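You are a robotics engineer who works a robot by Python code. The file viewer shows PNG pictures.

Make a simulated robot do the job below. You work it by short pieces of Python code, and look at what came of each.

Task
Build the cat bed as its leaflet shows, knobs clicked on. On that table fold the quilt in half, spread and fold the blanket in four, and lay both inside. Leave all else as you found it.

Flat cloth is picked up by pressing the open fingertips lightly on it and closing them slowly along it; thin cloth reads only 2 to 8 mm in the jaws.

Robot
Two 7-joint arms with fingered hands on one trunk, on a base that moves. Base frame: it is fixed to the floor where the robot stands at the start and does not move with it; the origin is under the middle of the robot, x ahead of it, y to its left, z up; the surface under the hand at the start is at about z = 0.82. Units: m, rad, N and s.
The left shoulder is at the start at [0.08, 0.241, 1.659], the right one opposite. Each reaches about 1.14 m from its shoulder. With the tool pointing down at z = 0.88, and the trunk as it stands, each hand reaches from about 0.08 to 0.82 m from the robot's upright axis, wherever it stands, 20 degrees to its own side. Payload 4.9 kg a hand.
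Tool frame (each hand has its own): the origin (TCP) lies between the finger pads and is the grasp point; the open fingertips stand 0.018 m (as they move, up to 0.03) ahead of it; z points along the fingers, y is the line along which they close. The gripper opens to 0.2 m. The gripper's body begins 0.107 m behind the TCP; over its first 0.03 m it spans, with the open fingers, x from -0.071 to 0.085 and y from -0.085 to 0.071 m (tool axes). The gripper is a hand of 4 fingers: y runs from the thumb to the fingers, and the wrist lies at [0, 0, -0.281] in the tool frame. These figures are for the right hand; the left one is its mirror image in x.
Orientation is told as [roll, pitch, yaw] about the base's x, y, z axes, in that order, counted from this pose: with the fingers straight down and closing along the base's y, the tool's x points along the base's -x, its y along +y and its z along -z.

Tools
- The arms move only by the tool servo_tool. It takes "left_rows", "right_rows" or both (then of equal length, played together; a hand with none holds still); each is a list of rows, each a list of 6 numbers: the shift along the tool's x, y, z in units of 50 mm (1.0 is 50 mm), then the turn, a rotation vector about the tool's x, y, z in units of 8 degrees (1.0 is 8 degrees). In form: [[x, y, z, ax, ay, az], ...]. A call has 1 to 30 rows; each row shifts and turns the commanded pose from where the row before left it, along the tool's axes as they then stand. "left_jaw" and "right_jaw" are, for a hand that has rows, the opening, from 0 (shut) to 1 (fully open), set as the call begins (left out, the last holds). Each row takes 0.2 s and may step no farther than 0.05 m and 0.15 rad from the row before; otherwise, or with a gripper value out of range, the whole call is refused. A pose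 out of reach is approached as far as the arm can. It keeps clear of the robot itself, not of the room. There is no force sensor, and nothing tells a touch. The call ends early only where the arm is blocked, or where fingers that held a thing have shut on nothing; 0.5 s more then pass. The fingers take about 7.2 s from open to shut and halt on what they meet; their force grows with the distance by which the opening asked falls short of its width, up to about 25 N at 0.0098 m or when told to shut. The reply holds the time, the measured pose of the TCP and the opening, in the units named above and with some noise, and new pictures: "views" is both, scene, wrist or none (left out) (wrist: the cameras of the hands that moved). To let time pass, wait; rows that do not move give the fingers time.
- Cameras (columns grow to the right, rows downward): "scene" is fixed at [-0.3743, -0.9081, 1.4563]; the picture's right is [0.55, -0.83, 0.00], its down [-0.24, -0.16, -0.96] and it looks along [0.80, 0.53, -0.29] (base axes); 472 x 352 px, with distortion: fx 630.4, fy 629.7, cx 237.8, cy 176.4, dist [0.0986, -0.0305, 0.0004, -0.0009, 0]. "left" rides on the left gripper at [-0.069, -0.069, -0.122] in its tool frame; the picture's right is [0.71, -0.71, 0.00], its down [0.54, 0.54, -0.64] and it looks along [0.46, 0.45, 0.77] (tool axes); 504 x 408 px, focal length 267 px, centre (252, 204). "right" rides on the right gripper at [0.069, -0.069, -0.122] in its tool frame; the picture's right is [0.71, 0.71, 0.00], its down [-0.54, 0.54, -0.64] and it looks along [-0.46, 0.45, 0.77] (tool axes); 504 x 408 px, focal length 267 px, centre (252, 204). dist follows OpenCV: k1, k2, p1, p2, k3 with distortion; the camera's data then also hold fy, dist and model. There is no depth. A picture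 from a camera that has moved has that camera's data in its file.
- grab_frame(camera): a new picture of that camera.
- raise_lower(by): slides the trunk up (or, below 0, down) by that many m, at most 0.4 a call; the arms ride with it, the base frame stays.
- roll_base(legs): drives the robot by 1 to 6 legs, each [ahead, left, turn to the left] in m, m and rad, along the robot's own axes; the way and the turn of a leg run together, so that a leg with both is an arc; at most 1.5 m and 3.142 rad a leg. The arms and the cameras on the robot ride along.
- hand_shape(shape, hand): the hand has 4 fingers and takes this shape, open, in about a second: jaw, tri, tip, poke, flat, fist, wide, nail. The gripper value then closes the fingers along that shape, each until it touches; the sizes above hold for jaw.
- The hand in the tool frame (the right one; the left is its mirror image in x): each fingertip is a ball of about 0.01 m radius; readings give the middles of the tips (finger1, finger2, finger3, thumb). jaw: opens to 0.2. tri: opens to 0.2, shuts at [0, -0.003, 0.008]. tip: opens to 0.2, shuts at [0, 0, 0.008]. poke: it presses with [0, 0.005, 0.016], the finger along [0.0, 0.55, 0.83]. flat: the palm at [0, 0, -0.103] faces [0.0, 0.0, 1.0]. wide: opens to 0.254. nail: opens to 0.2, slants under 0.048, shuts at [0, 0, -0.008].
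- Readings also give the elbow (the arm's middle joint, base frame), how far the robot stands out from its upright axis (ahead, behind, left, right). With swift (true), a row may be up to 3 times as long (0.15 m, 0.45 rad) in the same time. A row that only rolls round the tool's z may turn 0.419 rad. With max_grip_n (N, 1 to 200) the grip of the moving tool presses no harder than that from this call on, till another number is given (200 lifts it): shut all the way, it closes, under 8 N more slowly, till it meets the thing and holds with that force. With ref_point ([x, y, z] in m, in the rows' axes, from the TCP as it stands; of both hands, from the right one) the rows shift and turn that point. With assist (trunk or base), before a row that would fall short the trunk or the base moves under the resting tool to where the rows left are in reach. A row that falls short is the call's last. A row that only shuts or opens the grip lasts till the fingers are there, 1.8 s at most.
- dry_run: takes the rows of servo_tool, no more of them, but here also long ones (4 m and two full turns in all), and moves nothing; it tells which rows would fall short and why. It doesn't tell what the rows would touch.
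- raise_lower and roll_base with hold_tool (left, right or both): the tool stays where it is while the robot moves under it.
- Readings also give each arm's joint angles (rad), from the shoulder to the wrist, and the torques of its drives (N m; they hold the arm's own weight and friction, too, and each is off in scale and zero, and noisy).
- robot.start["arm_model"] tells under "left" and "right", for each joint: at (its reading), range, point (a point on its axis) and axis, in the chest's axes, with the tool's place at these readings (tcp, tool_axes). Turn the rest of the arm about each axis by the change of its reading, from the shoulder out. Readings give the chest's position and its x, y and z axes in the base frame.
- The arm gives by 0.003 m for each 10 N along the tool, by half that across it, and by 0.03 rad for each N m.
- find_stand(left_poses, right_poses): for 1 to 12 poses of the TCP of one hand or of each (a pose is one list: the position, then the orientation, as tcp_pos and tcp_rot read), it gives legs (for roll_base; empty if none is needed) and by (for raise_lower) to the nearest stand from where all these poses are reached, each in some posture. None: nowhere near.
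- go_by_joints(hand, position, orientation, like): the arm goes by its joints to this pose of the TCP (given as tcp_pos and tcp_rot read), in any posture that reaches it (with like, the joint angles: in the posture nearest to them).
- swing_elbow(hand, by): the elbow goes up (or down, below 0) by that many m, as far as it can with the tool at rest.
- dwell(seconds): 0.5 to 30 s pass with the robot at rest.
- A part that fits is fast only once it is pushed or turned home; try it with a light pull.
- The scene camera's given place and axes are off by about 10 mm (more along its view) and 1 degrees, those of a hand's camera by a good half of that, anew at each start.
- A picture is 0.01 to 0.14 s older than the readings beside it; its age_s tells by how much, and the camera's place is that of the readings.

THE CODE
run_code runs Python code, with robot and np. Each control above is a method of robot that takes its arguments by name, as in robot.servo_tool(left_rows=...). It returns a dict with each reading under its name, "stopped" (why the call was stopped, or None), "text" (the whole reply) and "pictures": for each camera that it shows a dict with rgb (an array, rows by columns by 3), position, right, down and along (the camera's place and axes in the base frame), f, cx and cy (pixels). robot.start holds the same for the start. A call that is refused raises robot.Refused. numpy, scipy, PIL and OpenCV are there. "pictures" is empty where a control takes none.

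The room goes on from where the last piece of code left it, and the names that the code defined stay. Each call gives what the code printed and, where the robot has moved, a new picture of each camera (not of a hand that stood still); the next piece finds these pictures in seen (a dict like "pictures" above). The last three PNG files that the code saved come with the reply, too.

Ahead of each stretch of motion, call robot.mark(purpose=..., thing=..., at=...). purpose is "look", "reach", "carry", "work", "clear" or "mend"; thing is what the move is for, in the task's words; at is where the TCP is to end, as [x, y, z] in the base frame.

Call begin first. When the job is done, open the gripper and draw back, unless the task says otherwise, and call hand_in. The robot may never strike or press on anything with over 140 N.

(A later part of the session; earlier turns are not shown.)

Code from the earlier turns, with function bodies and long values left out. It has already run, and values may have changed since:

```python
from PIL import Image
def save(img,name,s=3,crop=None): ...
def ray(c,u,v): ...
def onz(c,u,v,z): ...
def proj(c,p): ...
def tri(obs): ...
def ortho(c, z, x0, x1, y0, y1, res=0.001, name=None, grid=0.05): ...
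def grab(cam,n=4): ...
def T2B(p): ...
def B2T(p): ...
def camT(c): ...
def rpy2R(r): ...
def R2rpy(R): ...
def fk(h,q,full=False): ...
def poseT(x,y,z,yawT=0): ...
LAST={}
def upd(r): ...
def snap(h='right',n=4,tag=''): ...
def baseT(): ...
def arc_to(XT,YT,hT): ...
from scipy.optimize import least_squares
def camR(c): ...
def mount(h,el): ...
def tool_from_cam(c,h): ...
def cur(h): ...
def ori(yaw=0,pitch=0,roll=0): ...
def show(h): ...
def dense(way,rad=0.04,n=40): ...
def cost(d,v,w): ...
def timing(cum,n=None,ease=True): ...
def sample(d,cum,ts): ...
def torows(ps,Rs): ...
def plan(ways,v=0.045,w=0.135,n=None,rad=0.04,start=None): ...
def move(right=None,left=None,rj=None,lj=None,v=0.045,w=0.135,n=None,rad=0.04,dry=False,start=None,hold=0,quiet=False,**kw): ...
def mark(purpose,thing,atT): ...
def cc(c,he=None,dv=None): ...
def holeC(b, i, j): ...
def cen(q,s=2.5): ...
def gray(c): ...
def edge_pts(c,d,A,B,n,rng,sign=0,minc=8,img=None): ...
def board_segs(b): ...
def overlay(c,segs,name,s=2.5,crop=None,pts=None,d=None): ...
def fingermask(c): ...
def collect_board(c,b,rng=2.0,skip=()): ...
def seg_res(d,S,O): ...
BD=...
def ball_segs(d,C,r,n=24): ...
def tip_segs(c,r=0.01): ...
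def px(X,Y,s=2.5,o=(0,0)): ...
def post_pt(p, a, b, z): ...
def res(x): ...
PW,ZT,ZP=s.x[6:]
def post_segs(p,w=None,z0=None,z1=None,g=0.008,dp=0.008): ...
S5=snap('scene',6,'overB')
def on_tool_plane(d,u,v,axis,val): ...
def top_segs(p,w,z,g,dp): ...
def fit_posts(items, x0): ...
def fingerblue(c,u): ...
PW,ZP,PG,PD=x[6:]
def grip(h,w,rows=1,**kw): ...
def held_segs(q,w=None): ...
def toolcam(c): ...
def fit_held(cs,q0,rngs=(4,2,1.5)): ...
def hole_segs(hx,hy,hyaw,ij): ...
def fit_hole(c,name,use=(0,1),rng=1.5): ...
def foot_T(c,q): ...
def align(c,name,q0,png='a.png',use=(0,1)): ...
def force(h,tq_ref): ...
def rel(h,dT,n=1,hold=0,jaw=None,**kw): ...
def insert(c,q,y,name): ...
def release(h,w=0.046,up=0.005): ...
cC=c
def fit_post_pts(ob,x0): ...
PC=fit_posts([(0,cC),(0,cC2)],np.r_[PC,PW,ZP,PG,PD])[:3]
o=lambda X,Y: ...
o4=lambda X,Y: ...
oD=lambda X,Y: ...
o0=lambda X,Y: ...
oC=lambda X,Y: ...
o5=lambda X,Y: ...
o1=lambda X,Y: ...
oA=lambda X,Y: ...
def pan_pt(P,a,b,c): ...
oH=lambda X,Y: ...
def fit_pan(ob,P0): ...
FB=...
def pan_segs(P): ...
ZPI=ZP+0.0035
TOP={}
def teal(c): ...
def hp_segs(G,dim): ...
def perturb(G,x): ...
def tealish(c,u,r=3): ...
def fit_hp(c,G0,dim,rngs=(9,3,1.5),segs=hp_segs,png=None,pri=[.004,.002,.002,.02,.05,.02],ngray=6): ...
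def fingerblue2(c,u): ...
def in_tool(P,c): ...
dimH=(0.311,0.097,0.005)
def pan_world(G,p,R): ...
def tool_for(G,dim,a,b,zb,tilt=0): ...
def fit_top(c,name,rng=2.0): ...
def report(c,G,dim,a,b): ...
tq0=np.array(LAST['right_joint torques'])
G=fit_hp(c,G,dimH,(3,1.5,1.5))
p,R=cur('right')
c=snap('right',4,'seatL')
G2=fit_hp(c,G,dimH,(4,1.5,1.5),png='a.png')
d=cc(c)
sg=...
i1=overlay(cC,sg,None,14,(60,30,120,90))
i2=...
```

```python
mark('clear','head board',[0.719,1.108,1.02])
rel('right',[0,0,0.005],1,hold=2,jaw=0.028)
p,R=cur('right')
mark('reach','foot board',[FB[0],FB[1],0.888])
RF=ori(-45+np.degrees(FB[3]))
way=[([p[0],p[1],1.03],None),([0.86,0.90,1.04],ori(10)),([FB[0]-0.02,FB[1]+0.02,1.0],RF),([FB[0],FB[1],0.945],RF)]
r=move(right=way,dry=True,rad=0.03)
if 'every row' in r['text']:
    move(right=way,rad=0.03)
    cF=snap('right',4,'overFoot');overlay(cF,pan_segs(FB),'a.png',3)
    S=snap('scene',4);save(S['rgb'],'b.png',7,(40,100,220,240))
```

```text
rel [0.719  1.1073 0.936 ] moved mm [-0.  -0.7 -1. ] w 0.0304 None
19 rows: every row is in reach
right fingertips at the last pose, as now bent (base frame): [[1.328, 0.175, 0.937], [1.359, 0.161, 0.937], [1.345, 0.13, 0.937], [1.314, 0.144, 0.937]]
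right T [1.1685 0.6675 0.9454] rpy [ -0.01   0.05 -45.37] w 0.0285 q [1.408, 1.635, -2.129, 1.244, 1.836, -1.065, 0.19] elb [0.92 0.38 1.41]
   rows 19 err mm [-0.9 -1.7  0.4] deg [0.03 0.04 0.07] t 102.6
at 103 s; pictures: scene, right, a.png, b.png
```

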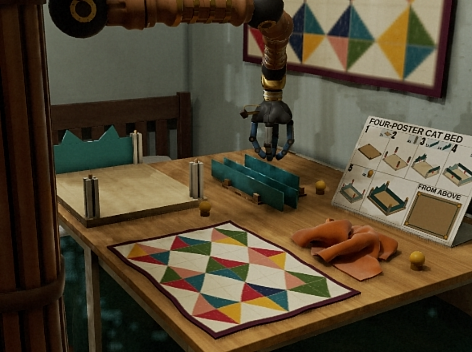

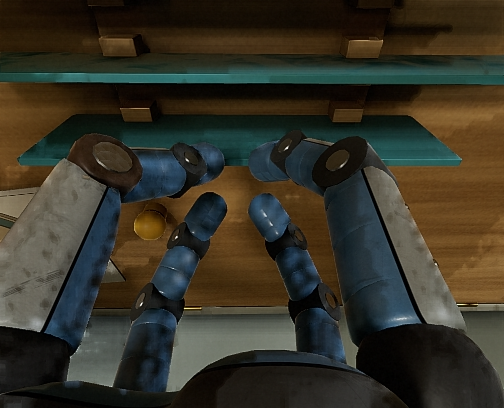

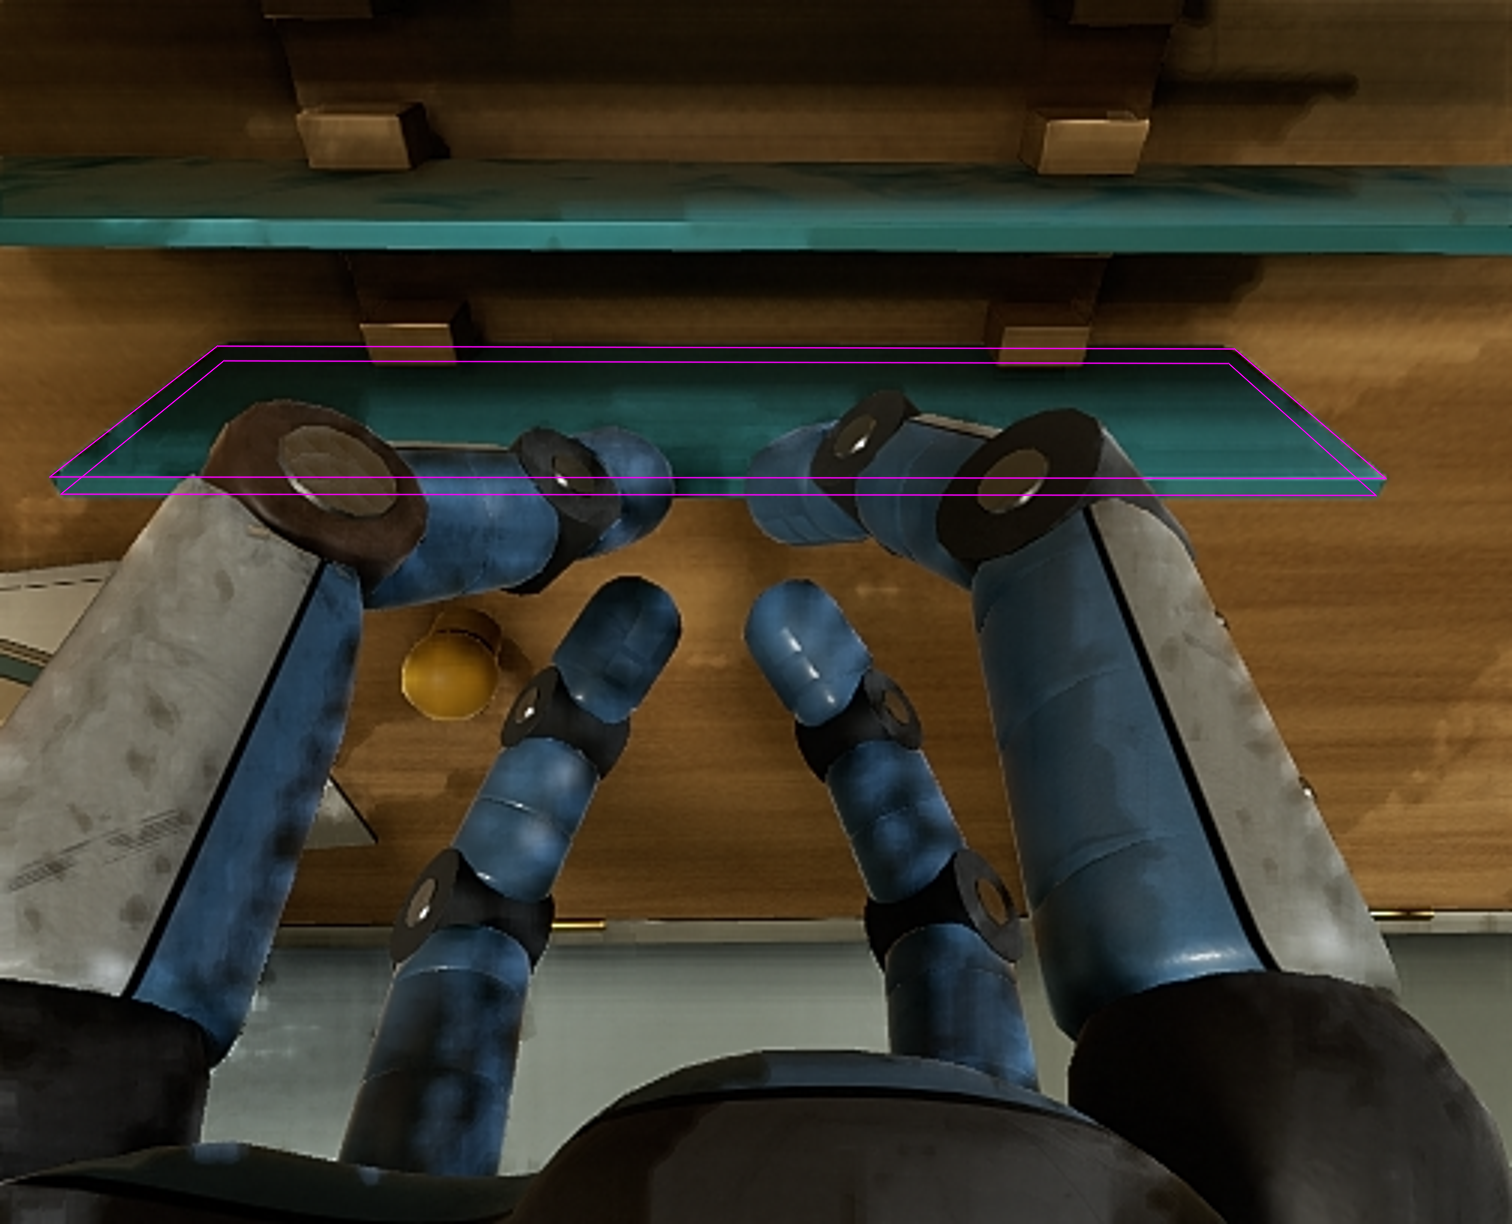

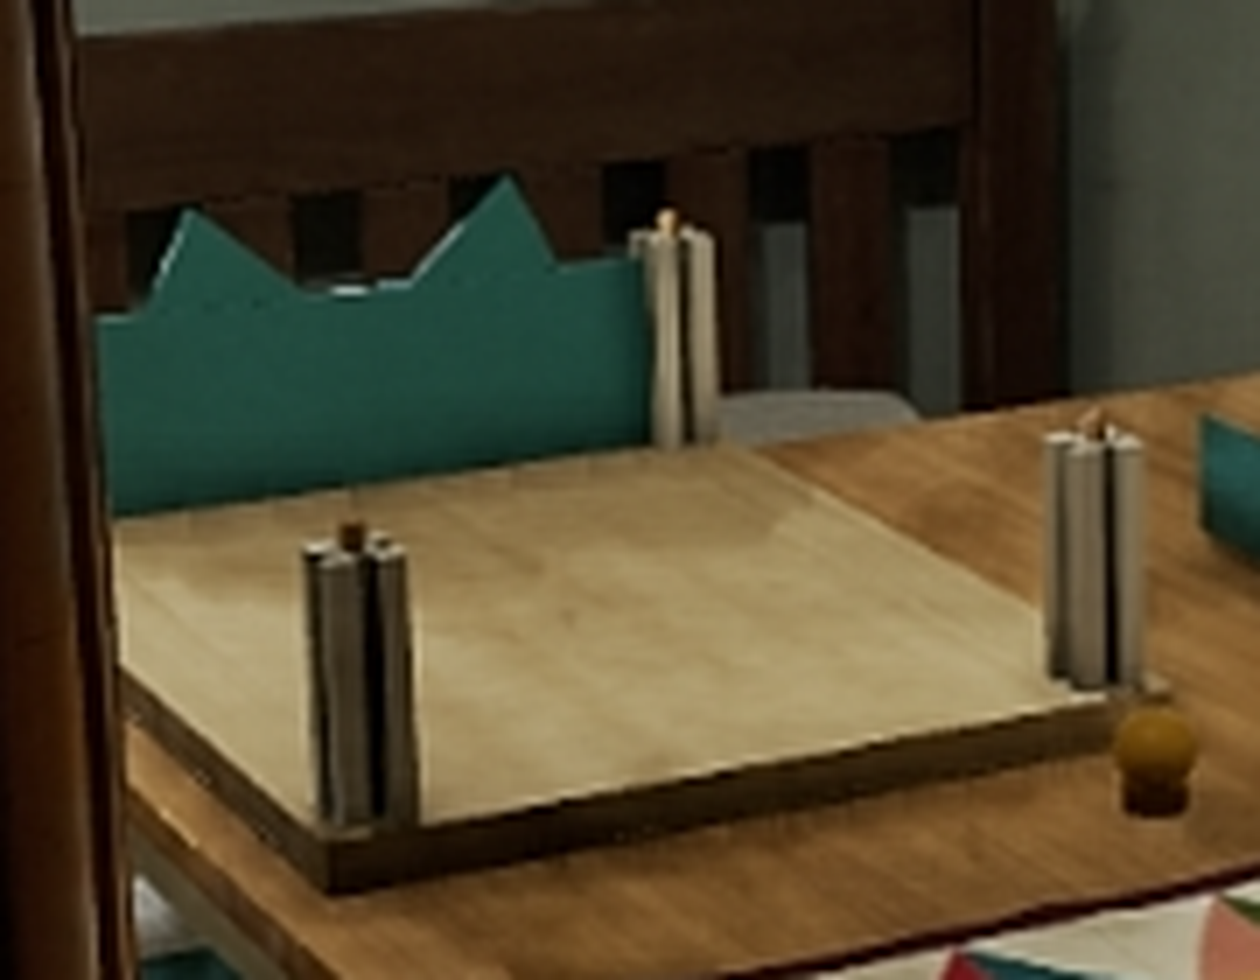

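```python
move(right=[([FB[0]-0.002,FB[1],0.890],RF)],v=0.02)
grip('right',0.0)
cg=snap('right',4,'gripFoot');show('right')
dimF=(0.311,0.077,0.005)
cx_,cy_=(TOP['FR'][:2]+TOP['NR'][:2])/2
mark('carry','foot board',[cx_,cy_,0.905])
p,R=cur('right')
move(right=[(p+[0,0,0.04],None),(p+[-0.01,0,0.11],None)],v=0.025)
cl=snap('right',6,'liftFoot');print(LAST['right_fingertips'])
def hp_segs(G,dim):
    p,R=G;L,Ht,t=dim;f=lambda a,b,c:p+R@np.array([b*t/2,a*L/2,-(1-c)*Ht])
    return [(f(-.97,-1,0),f(.97,-1,0)),(f(-1,-1,.06),f(-1,-1,.95)),(f(1,-1,.06),f(1,-1,.95)),(f(-.97,1,1),f(-.5,1,1)),(f(.5,1,1),f(.97,1,1)),(f(-.25,1,1),f(.25,1,1)),(f(-.97,-1,1),f(-.5,-1,1)),(f(.5,-1,1),f(.97,-1,1)),(f(-.25,-1,1),f(.25,-1,1))]
G=fit_hp(cl,in_tool(FB,cg),dimF,segs=hp_segs,png='a.png')
pt,Rt=tool_for(G,dimF,'FR','NR',0.964);print(pt,np.degrees(R2rpy(Rt)))
way=[([1.05,0.68,1.045],ori(-25)),(pt+[0.01,0.01,0.025],Rt),(pt,Rt)]
r=move(right=way,dry=True,rad=0.015)
```

```text
right T [1.167  0.6693 0.8896] rpy [ -0.11   0.04 -45.83] w 0.0285 q [1.377, 1.546, -2.157, 1.169, 1.799, -1.025, 0.183] elb [0.92 0.4  1.38]
   rows 4 err mm [-0.4  0.2 -0.4] deg [-0.05  0.11 -0.39] t 104.0
grip right 0.0094 [[0.0108, -0.0021, 0.0062], [-0.0021, 0.0129, 0.0066], [-0.0124, 0.0019, 0.0071], [-0.0006, -0.0115, 0.0073]] None t 106.1
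right T [1.1672 0.6701 0.8902] rpy [ -0.14   0.02 -45.91] w 0.0094 q [1.375, 1.548, -2.157, 1.169, 1.799, -1.025, 0.185] elb [0.92 0.4  1.38]
right T [1.1568 0.6694 1.    ] rpy [ -0.15   0.05 -45.84] w 0.009 q [1.44, 1.719, -2.094, 1.339, 1.862, -1.105, 0.237] elb [0.92 0.37 1.45]
   rows 7 err mm [-0.4 -0.7 -0.3] deg [0.02 0.03 0.07] t 108.0
[[0.0105, -0.0013, 0.0069], [-0.0021, 0.0129, 0.0066], [-0.0124, 0.0019, 0.0071], [-0.0006, -0.0115, 0.0073]]
delta mm [-6.94 -5.37  9.08] deg [ 0.07 -1.23 -0.2 ] n [37  0  9  4 11  6  1 11 10] res 0.12 sd [1.06 1.3  1.1  0.11 0.36 0.09]
[0.71668437 0.66411255 1.01704559] [-0.99818446  0.76403461 45.23925055]
15 rows: every row is in reach
right fingertips at the last pose, as now bent (base frame): [[0.91, 0.321, 1.009], [0.917, 0.339, 1.008], [0.931, 0.333, 1.008], [0.925, 0.315, 1.009]]
at 108 s; pictures: scene, right, a.png
```

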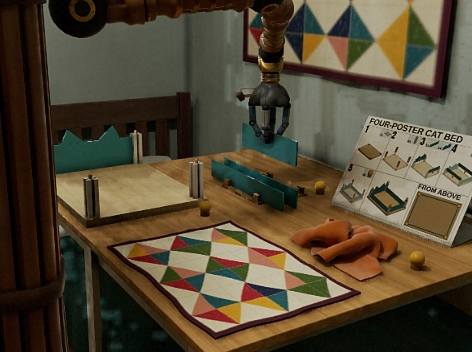

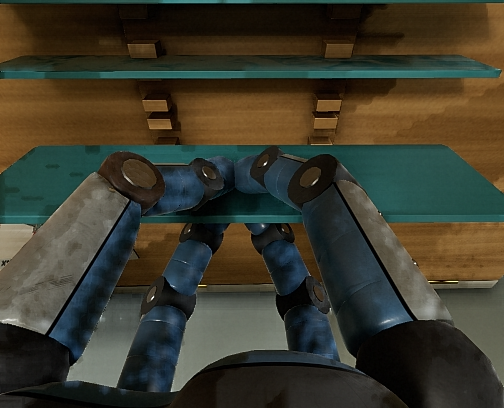

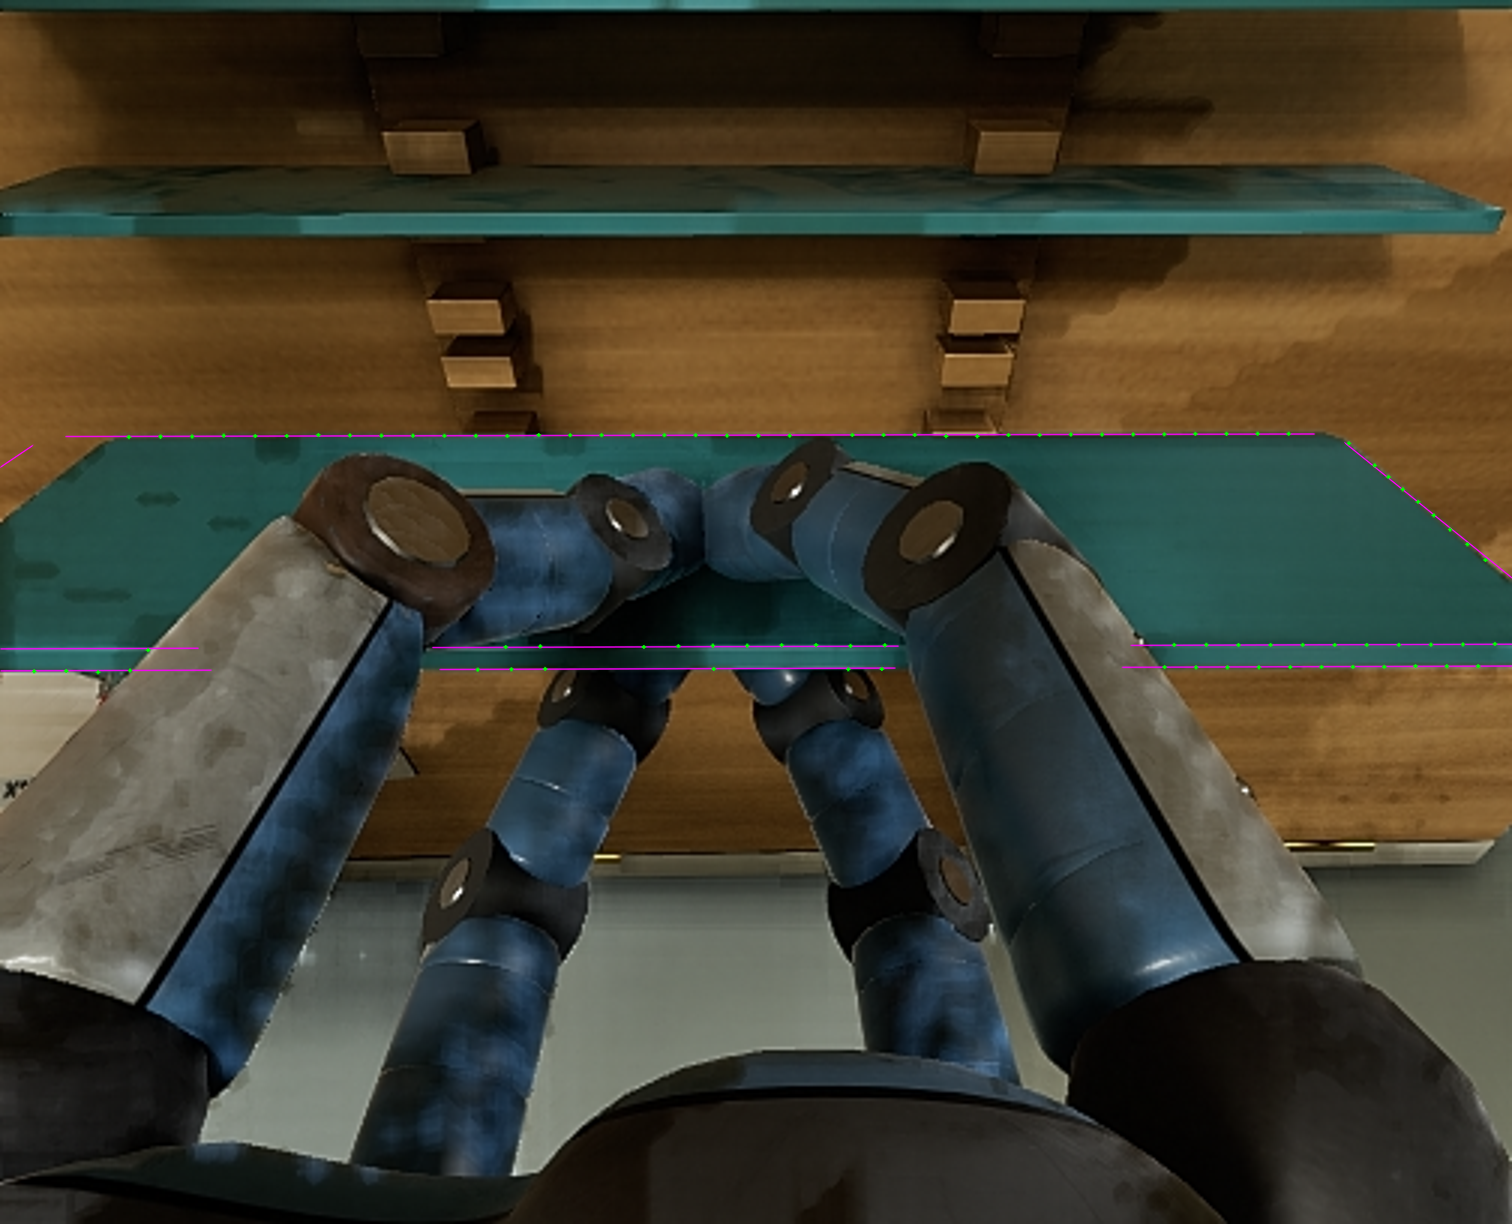

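```python
def fit_hp(c,G0,dim,rngs=(9,3,1.5),segs=None,png=None,pri=[.004,.002,.003,.02,.05,.02],ngray=6,tsd=0.0005):
    segs=segs or hp_segs;d=toolcam(c);x=np.zeros(7);pri=np.r_[pri,tsd];sg=lambda y:segs(perturb(G0,y),(dim[0],dim[1],dim[2]+y[6]))
    for rng in rngs:
        O=[]
        for i,(A,B) in enumerate(sg(x)):
            if i>=ngray and rng>2: continue
            O+=[(i,t,u) for t,u in edge_pts(c,d,A,B,40 if i==0 else 20,rng,0,3 if i>=ngray else 5,None if i>=ngray else teal(c)) if not fingerblue2(c,u) and tealish(c,u)>.2]
        s=least_squares(lambda y:np.r_[seg_res(d,sg(y),O)/.3,y/pri],x,loss='cauchy' if rng<2.5 else 'soft_l1',x_scale=.001);x=s.x
        if png: print(rng,np.bincount([o[0] for o in O]),(x*1000).round(1))
    G=perturb(G0,x);print('delta mm',(x[:3]*1000).round(2),'deg',np.degrees(x[3:6]).round(2),'t',round(dim[2]+x[6],4),'n',np.bincount([o[0] for o in O]),'res',round(np.median(abs(s.fun))*.3,2))
    if png: overlay(c,sg(x),png,3,None,[o[2] for o in O],d)
    return G
G=fit_hp(cl,in_tool(FB,cg),dimF,png='a.png')
```

```text
9 [39  7 17  8 18 13] [ 0.4  2.5  0.6  1.   0.  -3.7  2.3]
3 [38  7 15  6 17 10] [ 0.4  2.6  0.7  0.7  1.6 -3.9  2.2]
1.5 [37  7 15  6 16 10] [ 0.4  2.6  0.6  0.8  0.2 -3.8  2.3]
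delta mm [0.4  2.56 0.57] deg [ 0.05  0.01 -0.22] t 0.0073 n [37  7 15  6 16 10] res 0.07
at 108 s; pictures: a.png
```

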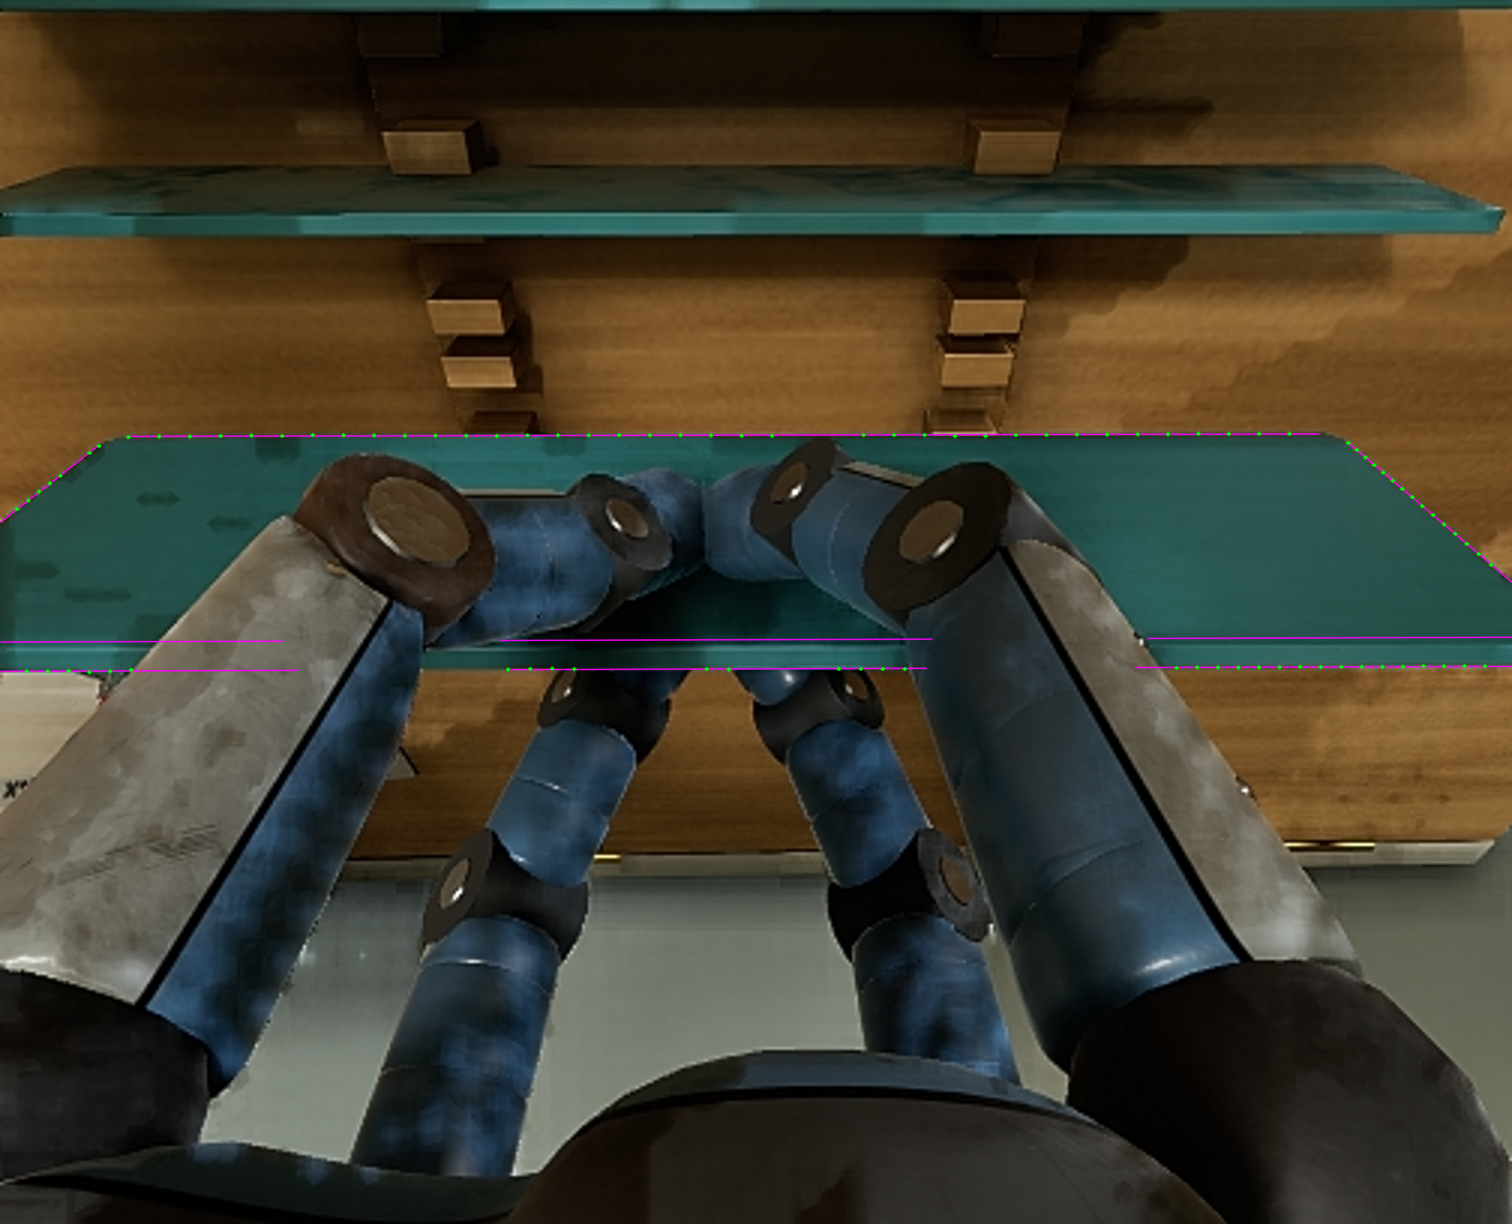

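```python
def fit_hp(c,G0,dim,rngs=(9,3,1.5),segs=None,png=None,pri=[.004,.003,.003,.02,.05,.02],ngray=6,tsd=(1e-5,1e-5)):
    segs=segs or hp_segs;d=toolcam(c);x=np.zeros(8);pri=np.r_[pri,tsd];sg=lambda y:segs(perturb(G0,y),(dim[0],dim[1]+y[7],dim[2]+y[6]))
    for rng in rngs:
        O=[]
        for i,(A,B) in enumerate(sg(x)):
            if i>=ngray and rng>3.5: continue
            O+=[(i,t,u) for t,u in edge_pts(c,d,A,B,40 if i==0 else 20,rng,0,2 if i>=ngray else 5,None if i>=ngray else teal(c)) if not fingerblue2(c,u) and tealish(c,u)>(.9 if i>=ngray else .2)]
        s=least_squares(lambda y:np.r_[seg_res(d,sg(y),O)/.3,y/pri],x,loss='cauchy' if rng<2.5 else 'soft_l1',x_scale=.001);x=s.x
    G=perturb(G0,x);print('delta mm',(x[:3]*1000).round(2),'deg',np.degrees(x[3:6]).round(2),'t,H',round(dim[2]+x[6],4),round(dim[1]+x[7],4),'n',np.bincount([o[0] for o in O]),'res',round(np.median(abs(s.fun))*.3,2))
    if png: overlay(c,sg(x),png,3,None,[o[2] for o in O],d)
    return G
G=fit_hp(cl,in_tool(FB,cg),(0.311,0.079,0.0055),png='a.png',tsd=(.0005,.003))
```

```text
delta mm [-0.49  2.34  2.28] deg [ 0.14 -0.06 -0.18] t,H 0.0057 0.0788 n [38  6 15  6 17 10  6 16 10] res 0.1
at 108 s; pictures: a.png
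```

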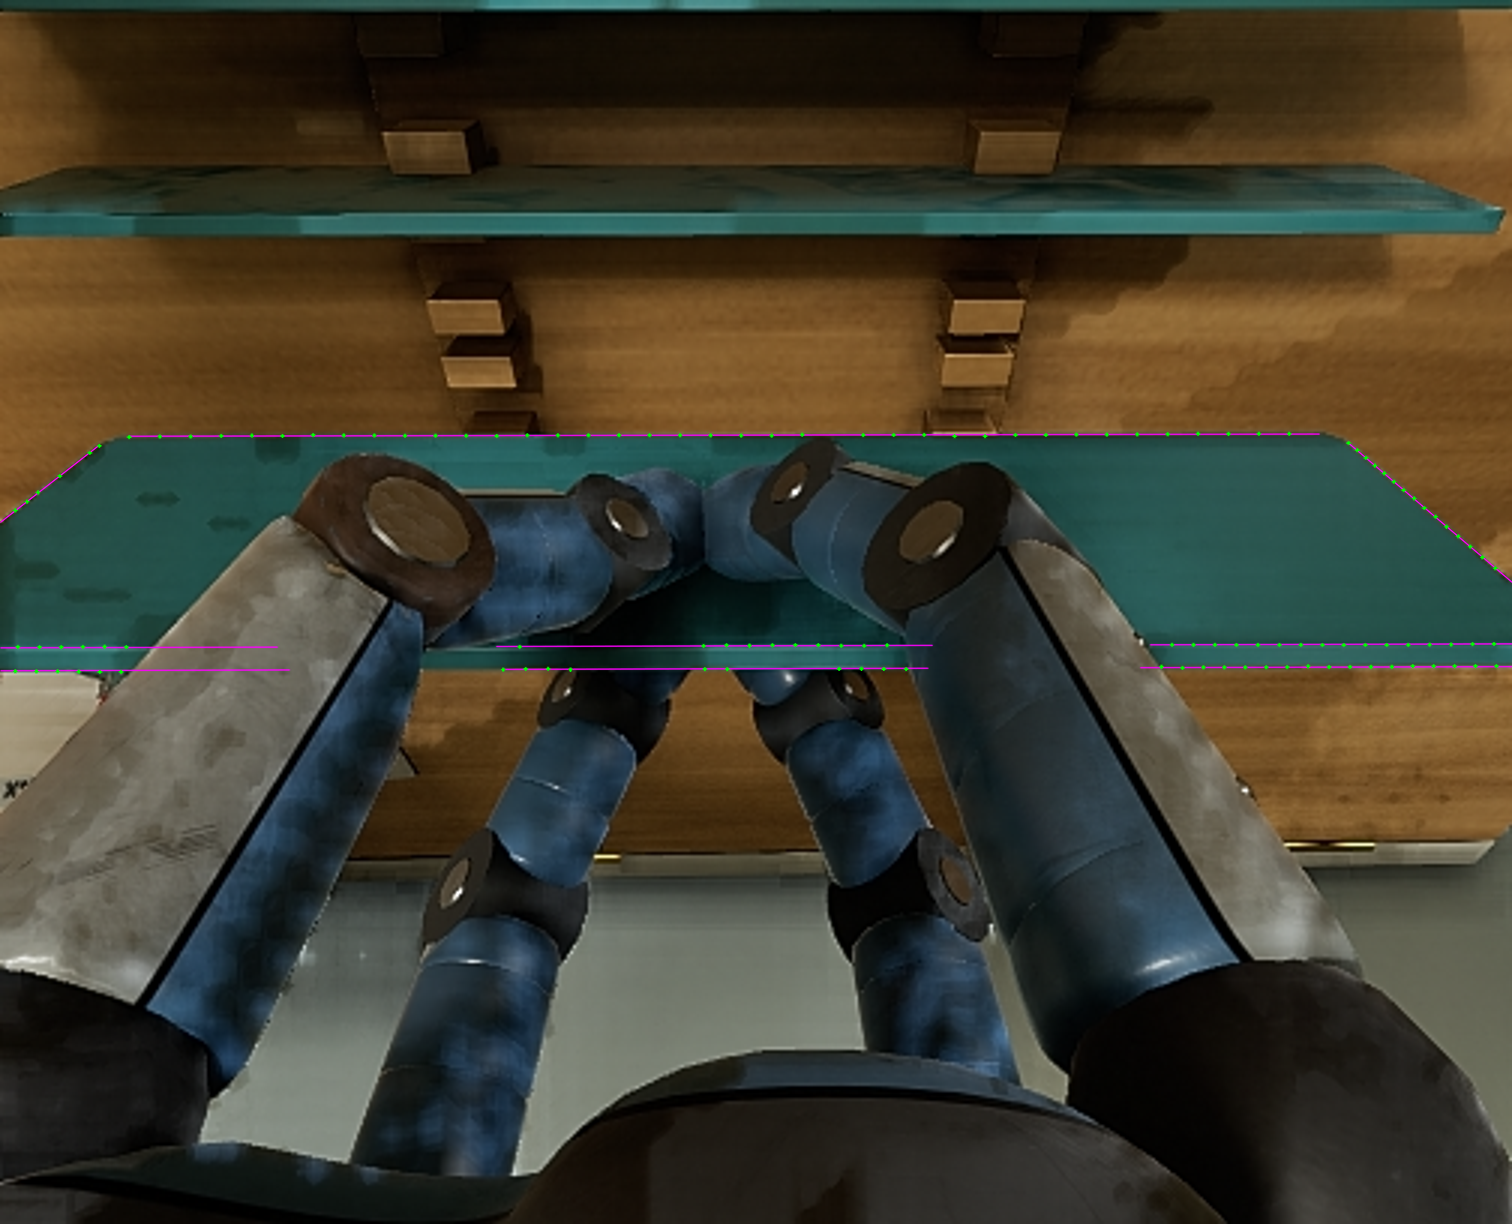

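```python
dimF=(0.311,0.079,0.0057)
pt,Rt=tool_for(G,dimF,'FR','NR',0.964);print(pt,np.degrees(R2rpy(Rt)))
way=[([1.05,0.68,1.05],ori(-25)),(pt+[0.01,0.01,0.025],Rt),(pt,Rt)]
r=move(right=way,dry=True,rad=0.015)
if 'every row' in r['text']:
    move(right=way,rad=0.015,v=0.035,w=0.10)
    c=snap('right',6,'overR')
    G=fit_hp(c,G,dimF,(7,3,1.5))
    for k in('FR','NR'): TOP[k]=fit_top(c,k)
    report(c,G,dimF,'FR','NR')
    d=cc(c);W=pan_world(G,d['tp'],d['tR'])
    overlay(c,hp_segs(W,dimF)+post_segs(TOP['FR'],None,BD[3],ZPI)+post_segs(TOP['NR'],None,BD[3],ZPI),'a.png',3,(0,0,504,260))
```

```text
[0.72447938 0.65825872 1.02596111] [-0.21088138 -0.10322321 45.22245007]
15 rows: every row is in reach
right fingertips at the last pose, as now bent (base frame): [[0.915, 0.312, 1.017], [0.922, 0.33, 1.017], [0.936, 0.324, 1.017], [0.929, 0.306, 1.017]]
right T [0.7255 0.6574 1.0239] rpy [-0.34  0.03 45.02] w 0.009 q [1.501, 1.84, -2.059, 2.513, 1.325, -1.075, -0.129] elb [0.91 0.35 1.51]
   rows 19 err mm [ 1.  -0.9 -2.1] deg [-0.18  0.   -0.21] t 113.0
delta mm [ 0.02 -0.18  0.22] deg [-0.12  0.13 -1.07] t,H 0.0057 0.079 n [24  6 16  6 16 11  6 16] res 0.09
FR [0.888  0.6615 0.012 ] moved mm [-0.3   0.16] 28 0.11
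NR [0.5578 0.6578 0.0112] moved mm [ 0.06 -0.66] 39 0.13
FR across -4.85  gap to groove floor 0.16  z 0.9624
NR across 2.87  gap to groove floor 3.05  z 0.9618
lean deg 0.31
at 113 s; pictures: scene, right, a.png
```

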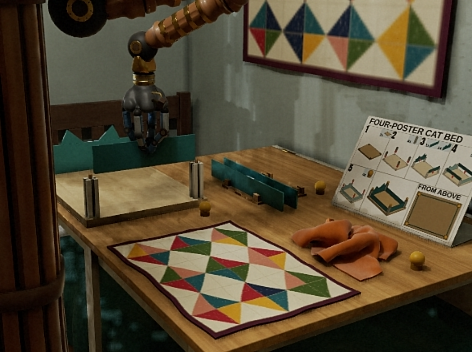

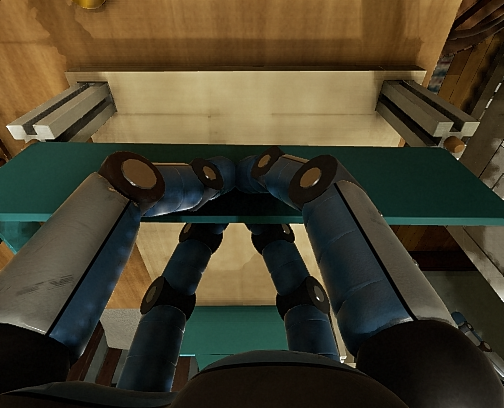

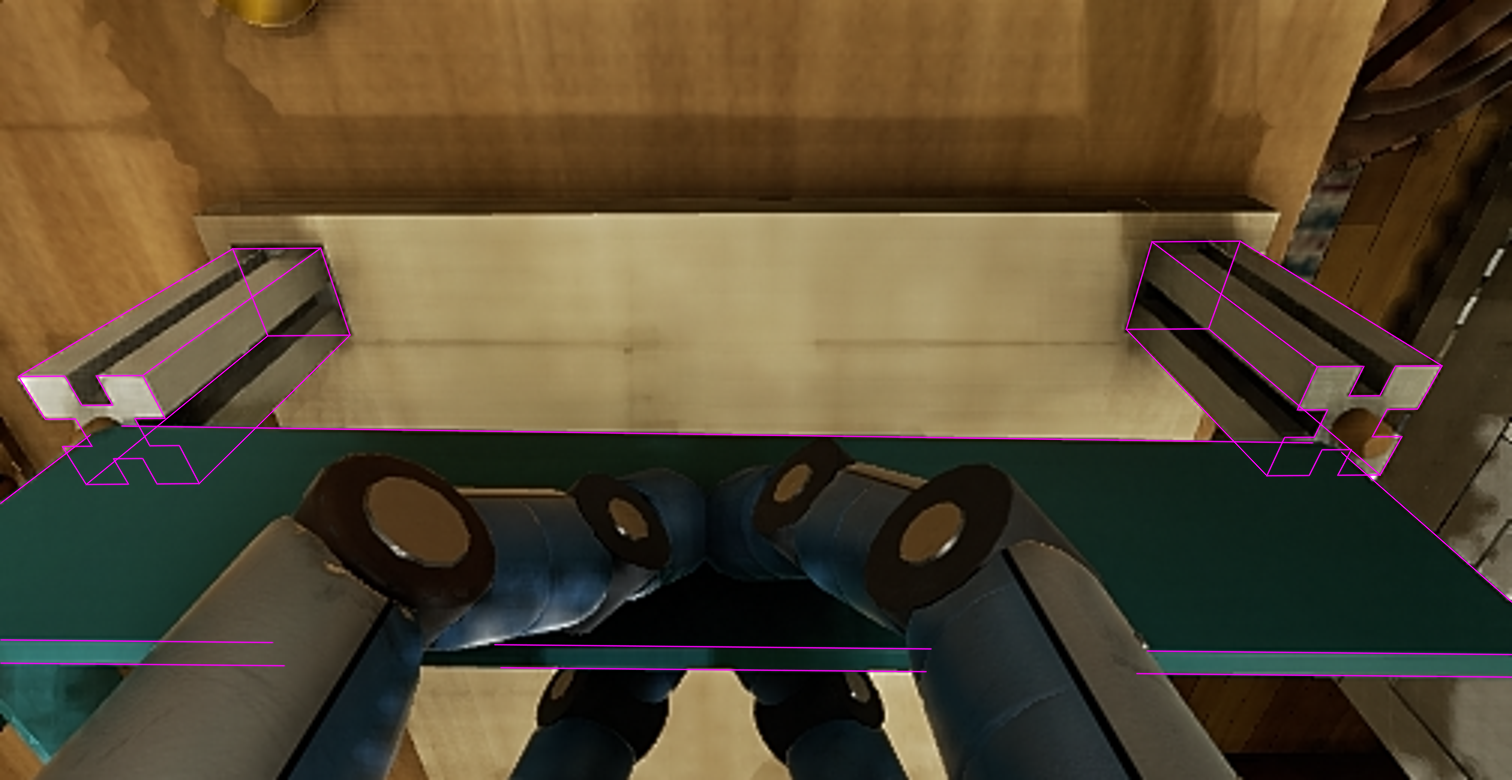

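```python
pt,Rt=tool_for(G,dimF,'FR','NR',0.9548)
move(right=[(pt,Rt)],n=3)
c=snap('right',4,'overR2');G=fit_hp(c,G,dimF,(3,1.5,1.5));report(c,G,dimF,'FR','NR')
```

```text
right T [0.7242 0.6578 1.0172] rpy [-0.13 -0.17 46.52] w 0.0097 q [1.497, 1.827, -2.077, 2.512, 1.299, -1.072, -0.145] elb [0.91 0.35 1.5 ]
   rows 3 err mm [ 0.  -0.3  0.6] deg [-0.02 -0.11  0.08] t 114.1
delta mm [0.13 0.29 0.08] deg [-0.36  0.25  0.13] t,H 0.0057 0.079 n [23  7 16  6 16 16  6 16] res 0.08
FR across 0.06  gap to groove floor 1.25  z 0.9568
NR across -1.09  gap to groove floor 1.87  z 0.9542
lean deg 0.26
at 114 s; pictures: scene, right
```

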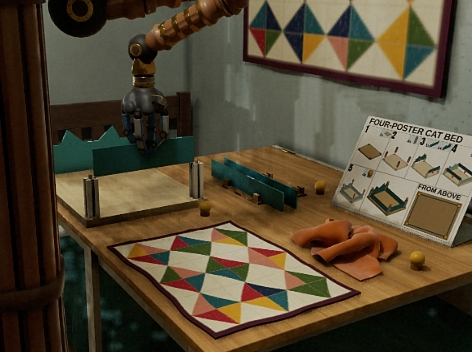

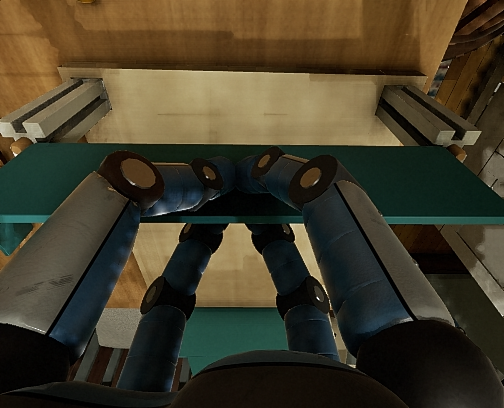

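```python
p,R=cur('right');tq0=np.array(LAST['right_joint torques'])
mark('work','foot board',p-[0,0,0.113])
move(right=[(p+[0,0,-0.116],None)],dry=True)
move(right=[(p+[-0.0003,0.0006,-0.0015],None),(p+[-0.0003,0.0006,-0.016],None)],v=0.005,rad=0.001)
F=force('right',tq0);print(F)
c=snap('right',4,'inR');G1=fit_hp(c,G,dimF,(3,1.5,1.5),pri=[.001,.001,.001,.02,.02,.02]);report(c,G1,dimF,'FR','NR')
Image.fromarray(np.hstack([overlay(c,[],None,7,(0,80,110,190)),overlay(c,[],None,7,(394,80,504,190))])).save('b.png')
```

```text
4 rows: every row is in reach
right fingertips at the last pose, as now bent (base frame): [[0.914, 0.314, 0.894], [0.921, 0.332, 0.894], [0.936, 0.325, 0.894], [0.929, 0.308, 0.894]]
right T [0.7236 0.6584 1.0009] rpy [-0.14 -0.19 46.49] w 0.0094 q [1.485, 1.794, -2.11, 2.498, 1.253, -1.075, -0.131] elb [0.91 0.35 1.49]
   rows 5 err mm [-0.3  0.1 -0.3] deg [-0.   -0.02 -0.03] t 115.6
[ 0.4 -0.1  2.4]
delta mm [-0.15  0.    0.04] deg [-0.06 -0.1   0.16] t,H 0.0057 0.079 n [17  7 11  6 16 14  6 16] res 0.1
FR across 1.05  gap to groove floor 1.75  z 0.9407
NR across -0.77  gap to groove floor 1.37  z 0.9378
lean deg 0.17
at 116 s; pictures: scene, right, b.png
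```

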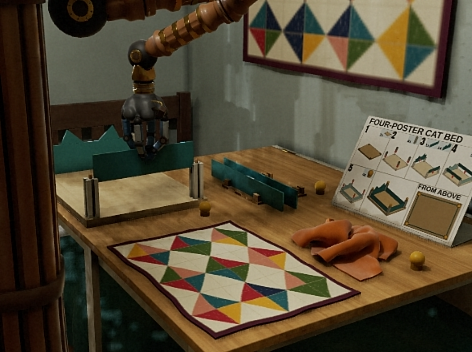

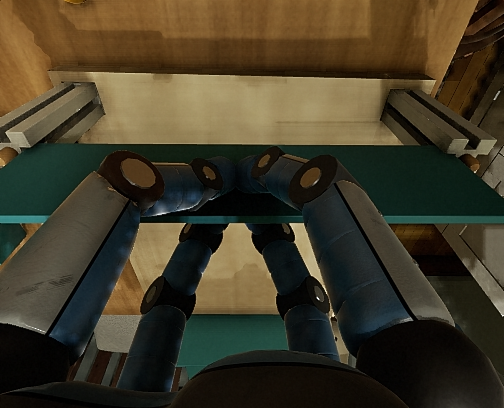

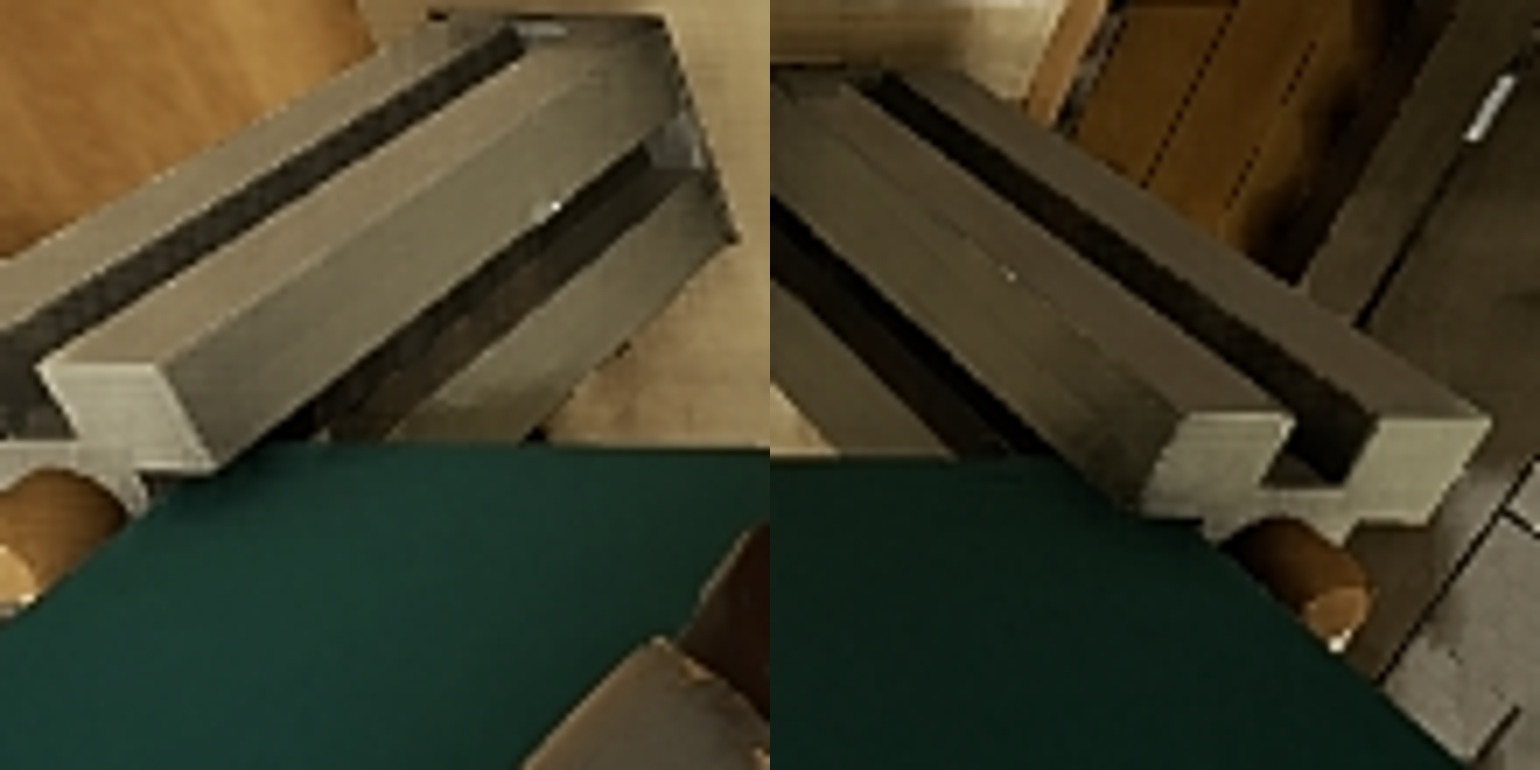

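```python
p,R=cur('right')
move(right=[(p+[0,0,-0.0969-0.004],None)],v=0.014)
F=force('right',tq0);p2,_=cur('right');print(F,'bottom z',0.9393-(p[2]-p2[2]))
c=snap('right',3,'seatR');i1=overlay(c,[],None,2.5,(0,40,504,260))
if abs(0.9393-(p[2]-p2[2])-0.8424)<0.003:
    mark('clear','foot board',[p2[0],p2[1],1.0])
    rel('right',[0,0,0.004],1,hold=2,jaw=0.028)
    p,R=cur('right')
    move(right=[([p[0],p[1],1.02],None)],v=0.04)
    cR=snap('right',4,'freeR')
    for k in('FR','NR'): TOP[k]=fit_top(cR,k)
    i2=overlay(cR,post_segs(TOP['FR'],None,BD[3],ZPI)+post_segs(TOP['NR'],None,BD[3],ZPI),None,2.5,(0,0,504,300))
    Image.fromarray(np.vstack([i1,i2])).save('a.png')
```

```text
right T [0.7237 0.659  0.9035] rpy [ 0.09 -0.34 46.78] w 0.0101 q [1.44, 1.613, -2.292, 2.374, 1.026, -1.058, -0.103] elb [0.92 0.37 1.4 ]
   rows 10 err mm [0.1 0.6 3.6] deg [0.27 0.07 0.3 ] t 118.1
[1.5 1.  5.1] bottom z 0.8419592523231085
rel [0.7243 0.659  0.9039] moved mm [ 0.6 -0.   0.4] w 0.0316 None
right T [0.7241 0.6587 1.0207] rpy [-0.03 -0.41 46.84] w 0.0281 q [1.499, 1.836, -2.07, 2.515, 1.306, -1.066, -0.15] elb [0.91 0.35 1.51]
   rows 4 err mm [-0.2 -0.3  0.7] deg [-0.   -0.09 -0.02] t 120.5
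FR [ 0.888   0.6617 -0.0007] moved mm [-0.    0.14] 54 0.12
NR [0.5578 0.6581 0.0108] moved mm [0.01 0.39] 58 0.08
at 120 s; pictures: scene, right, a.png
```

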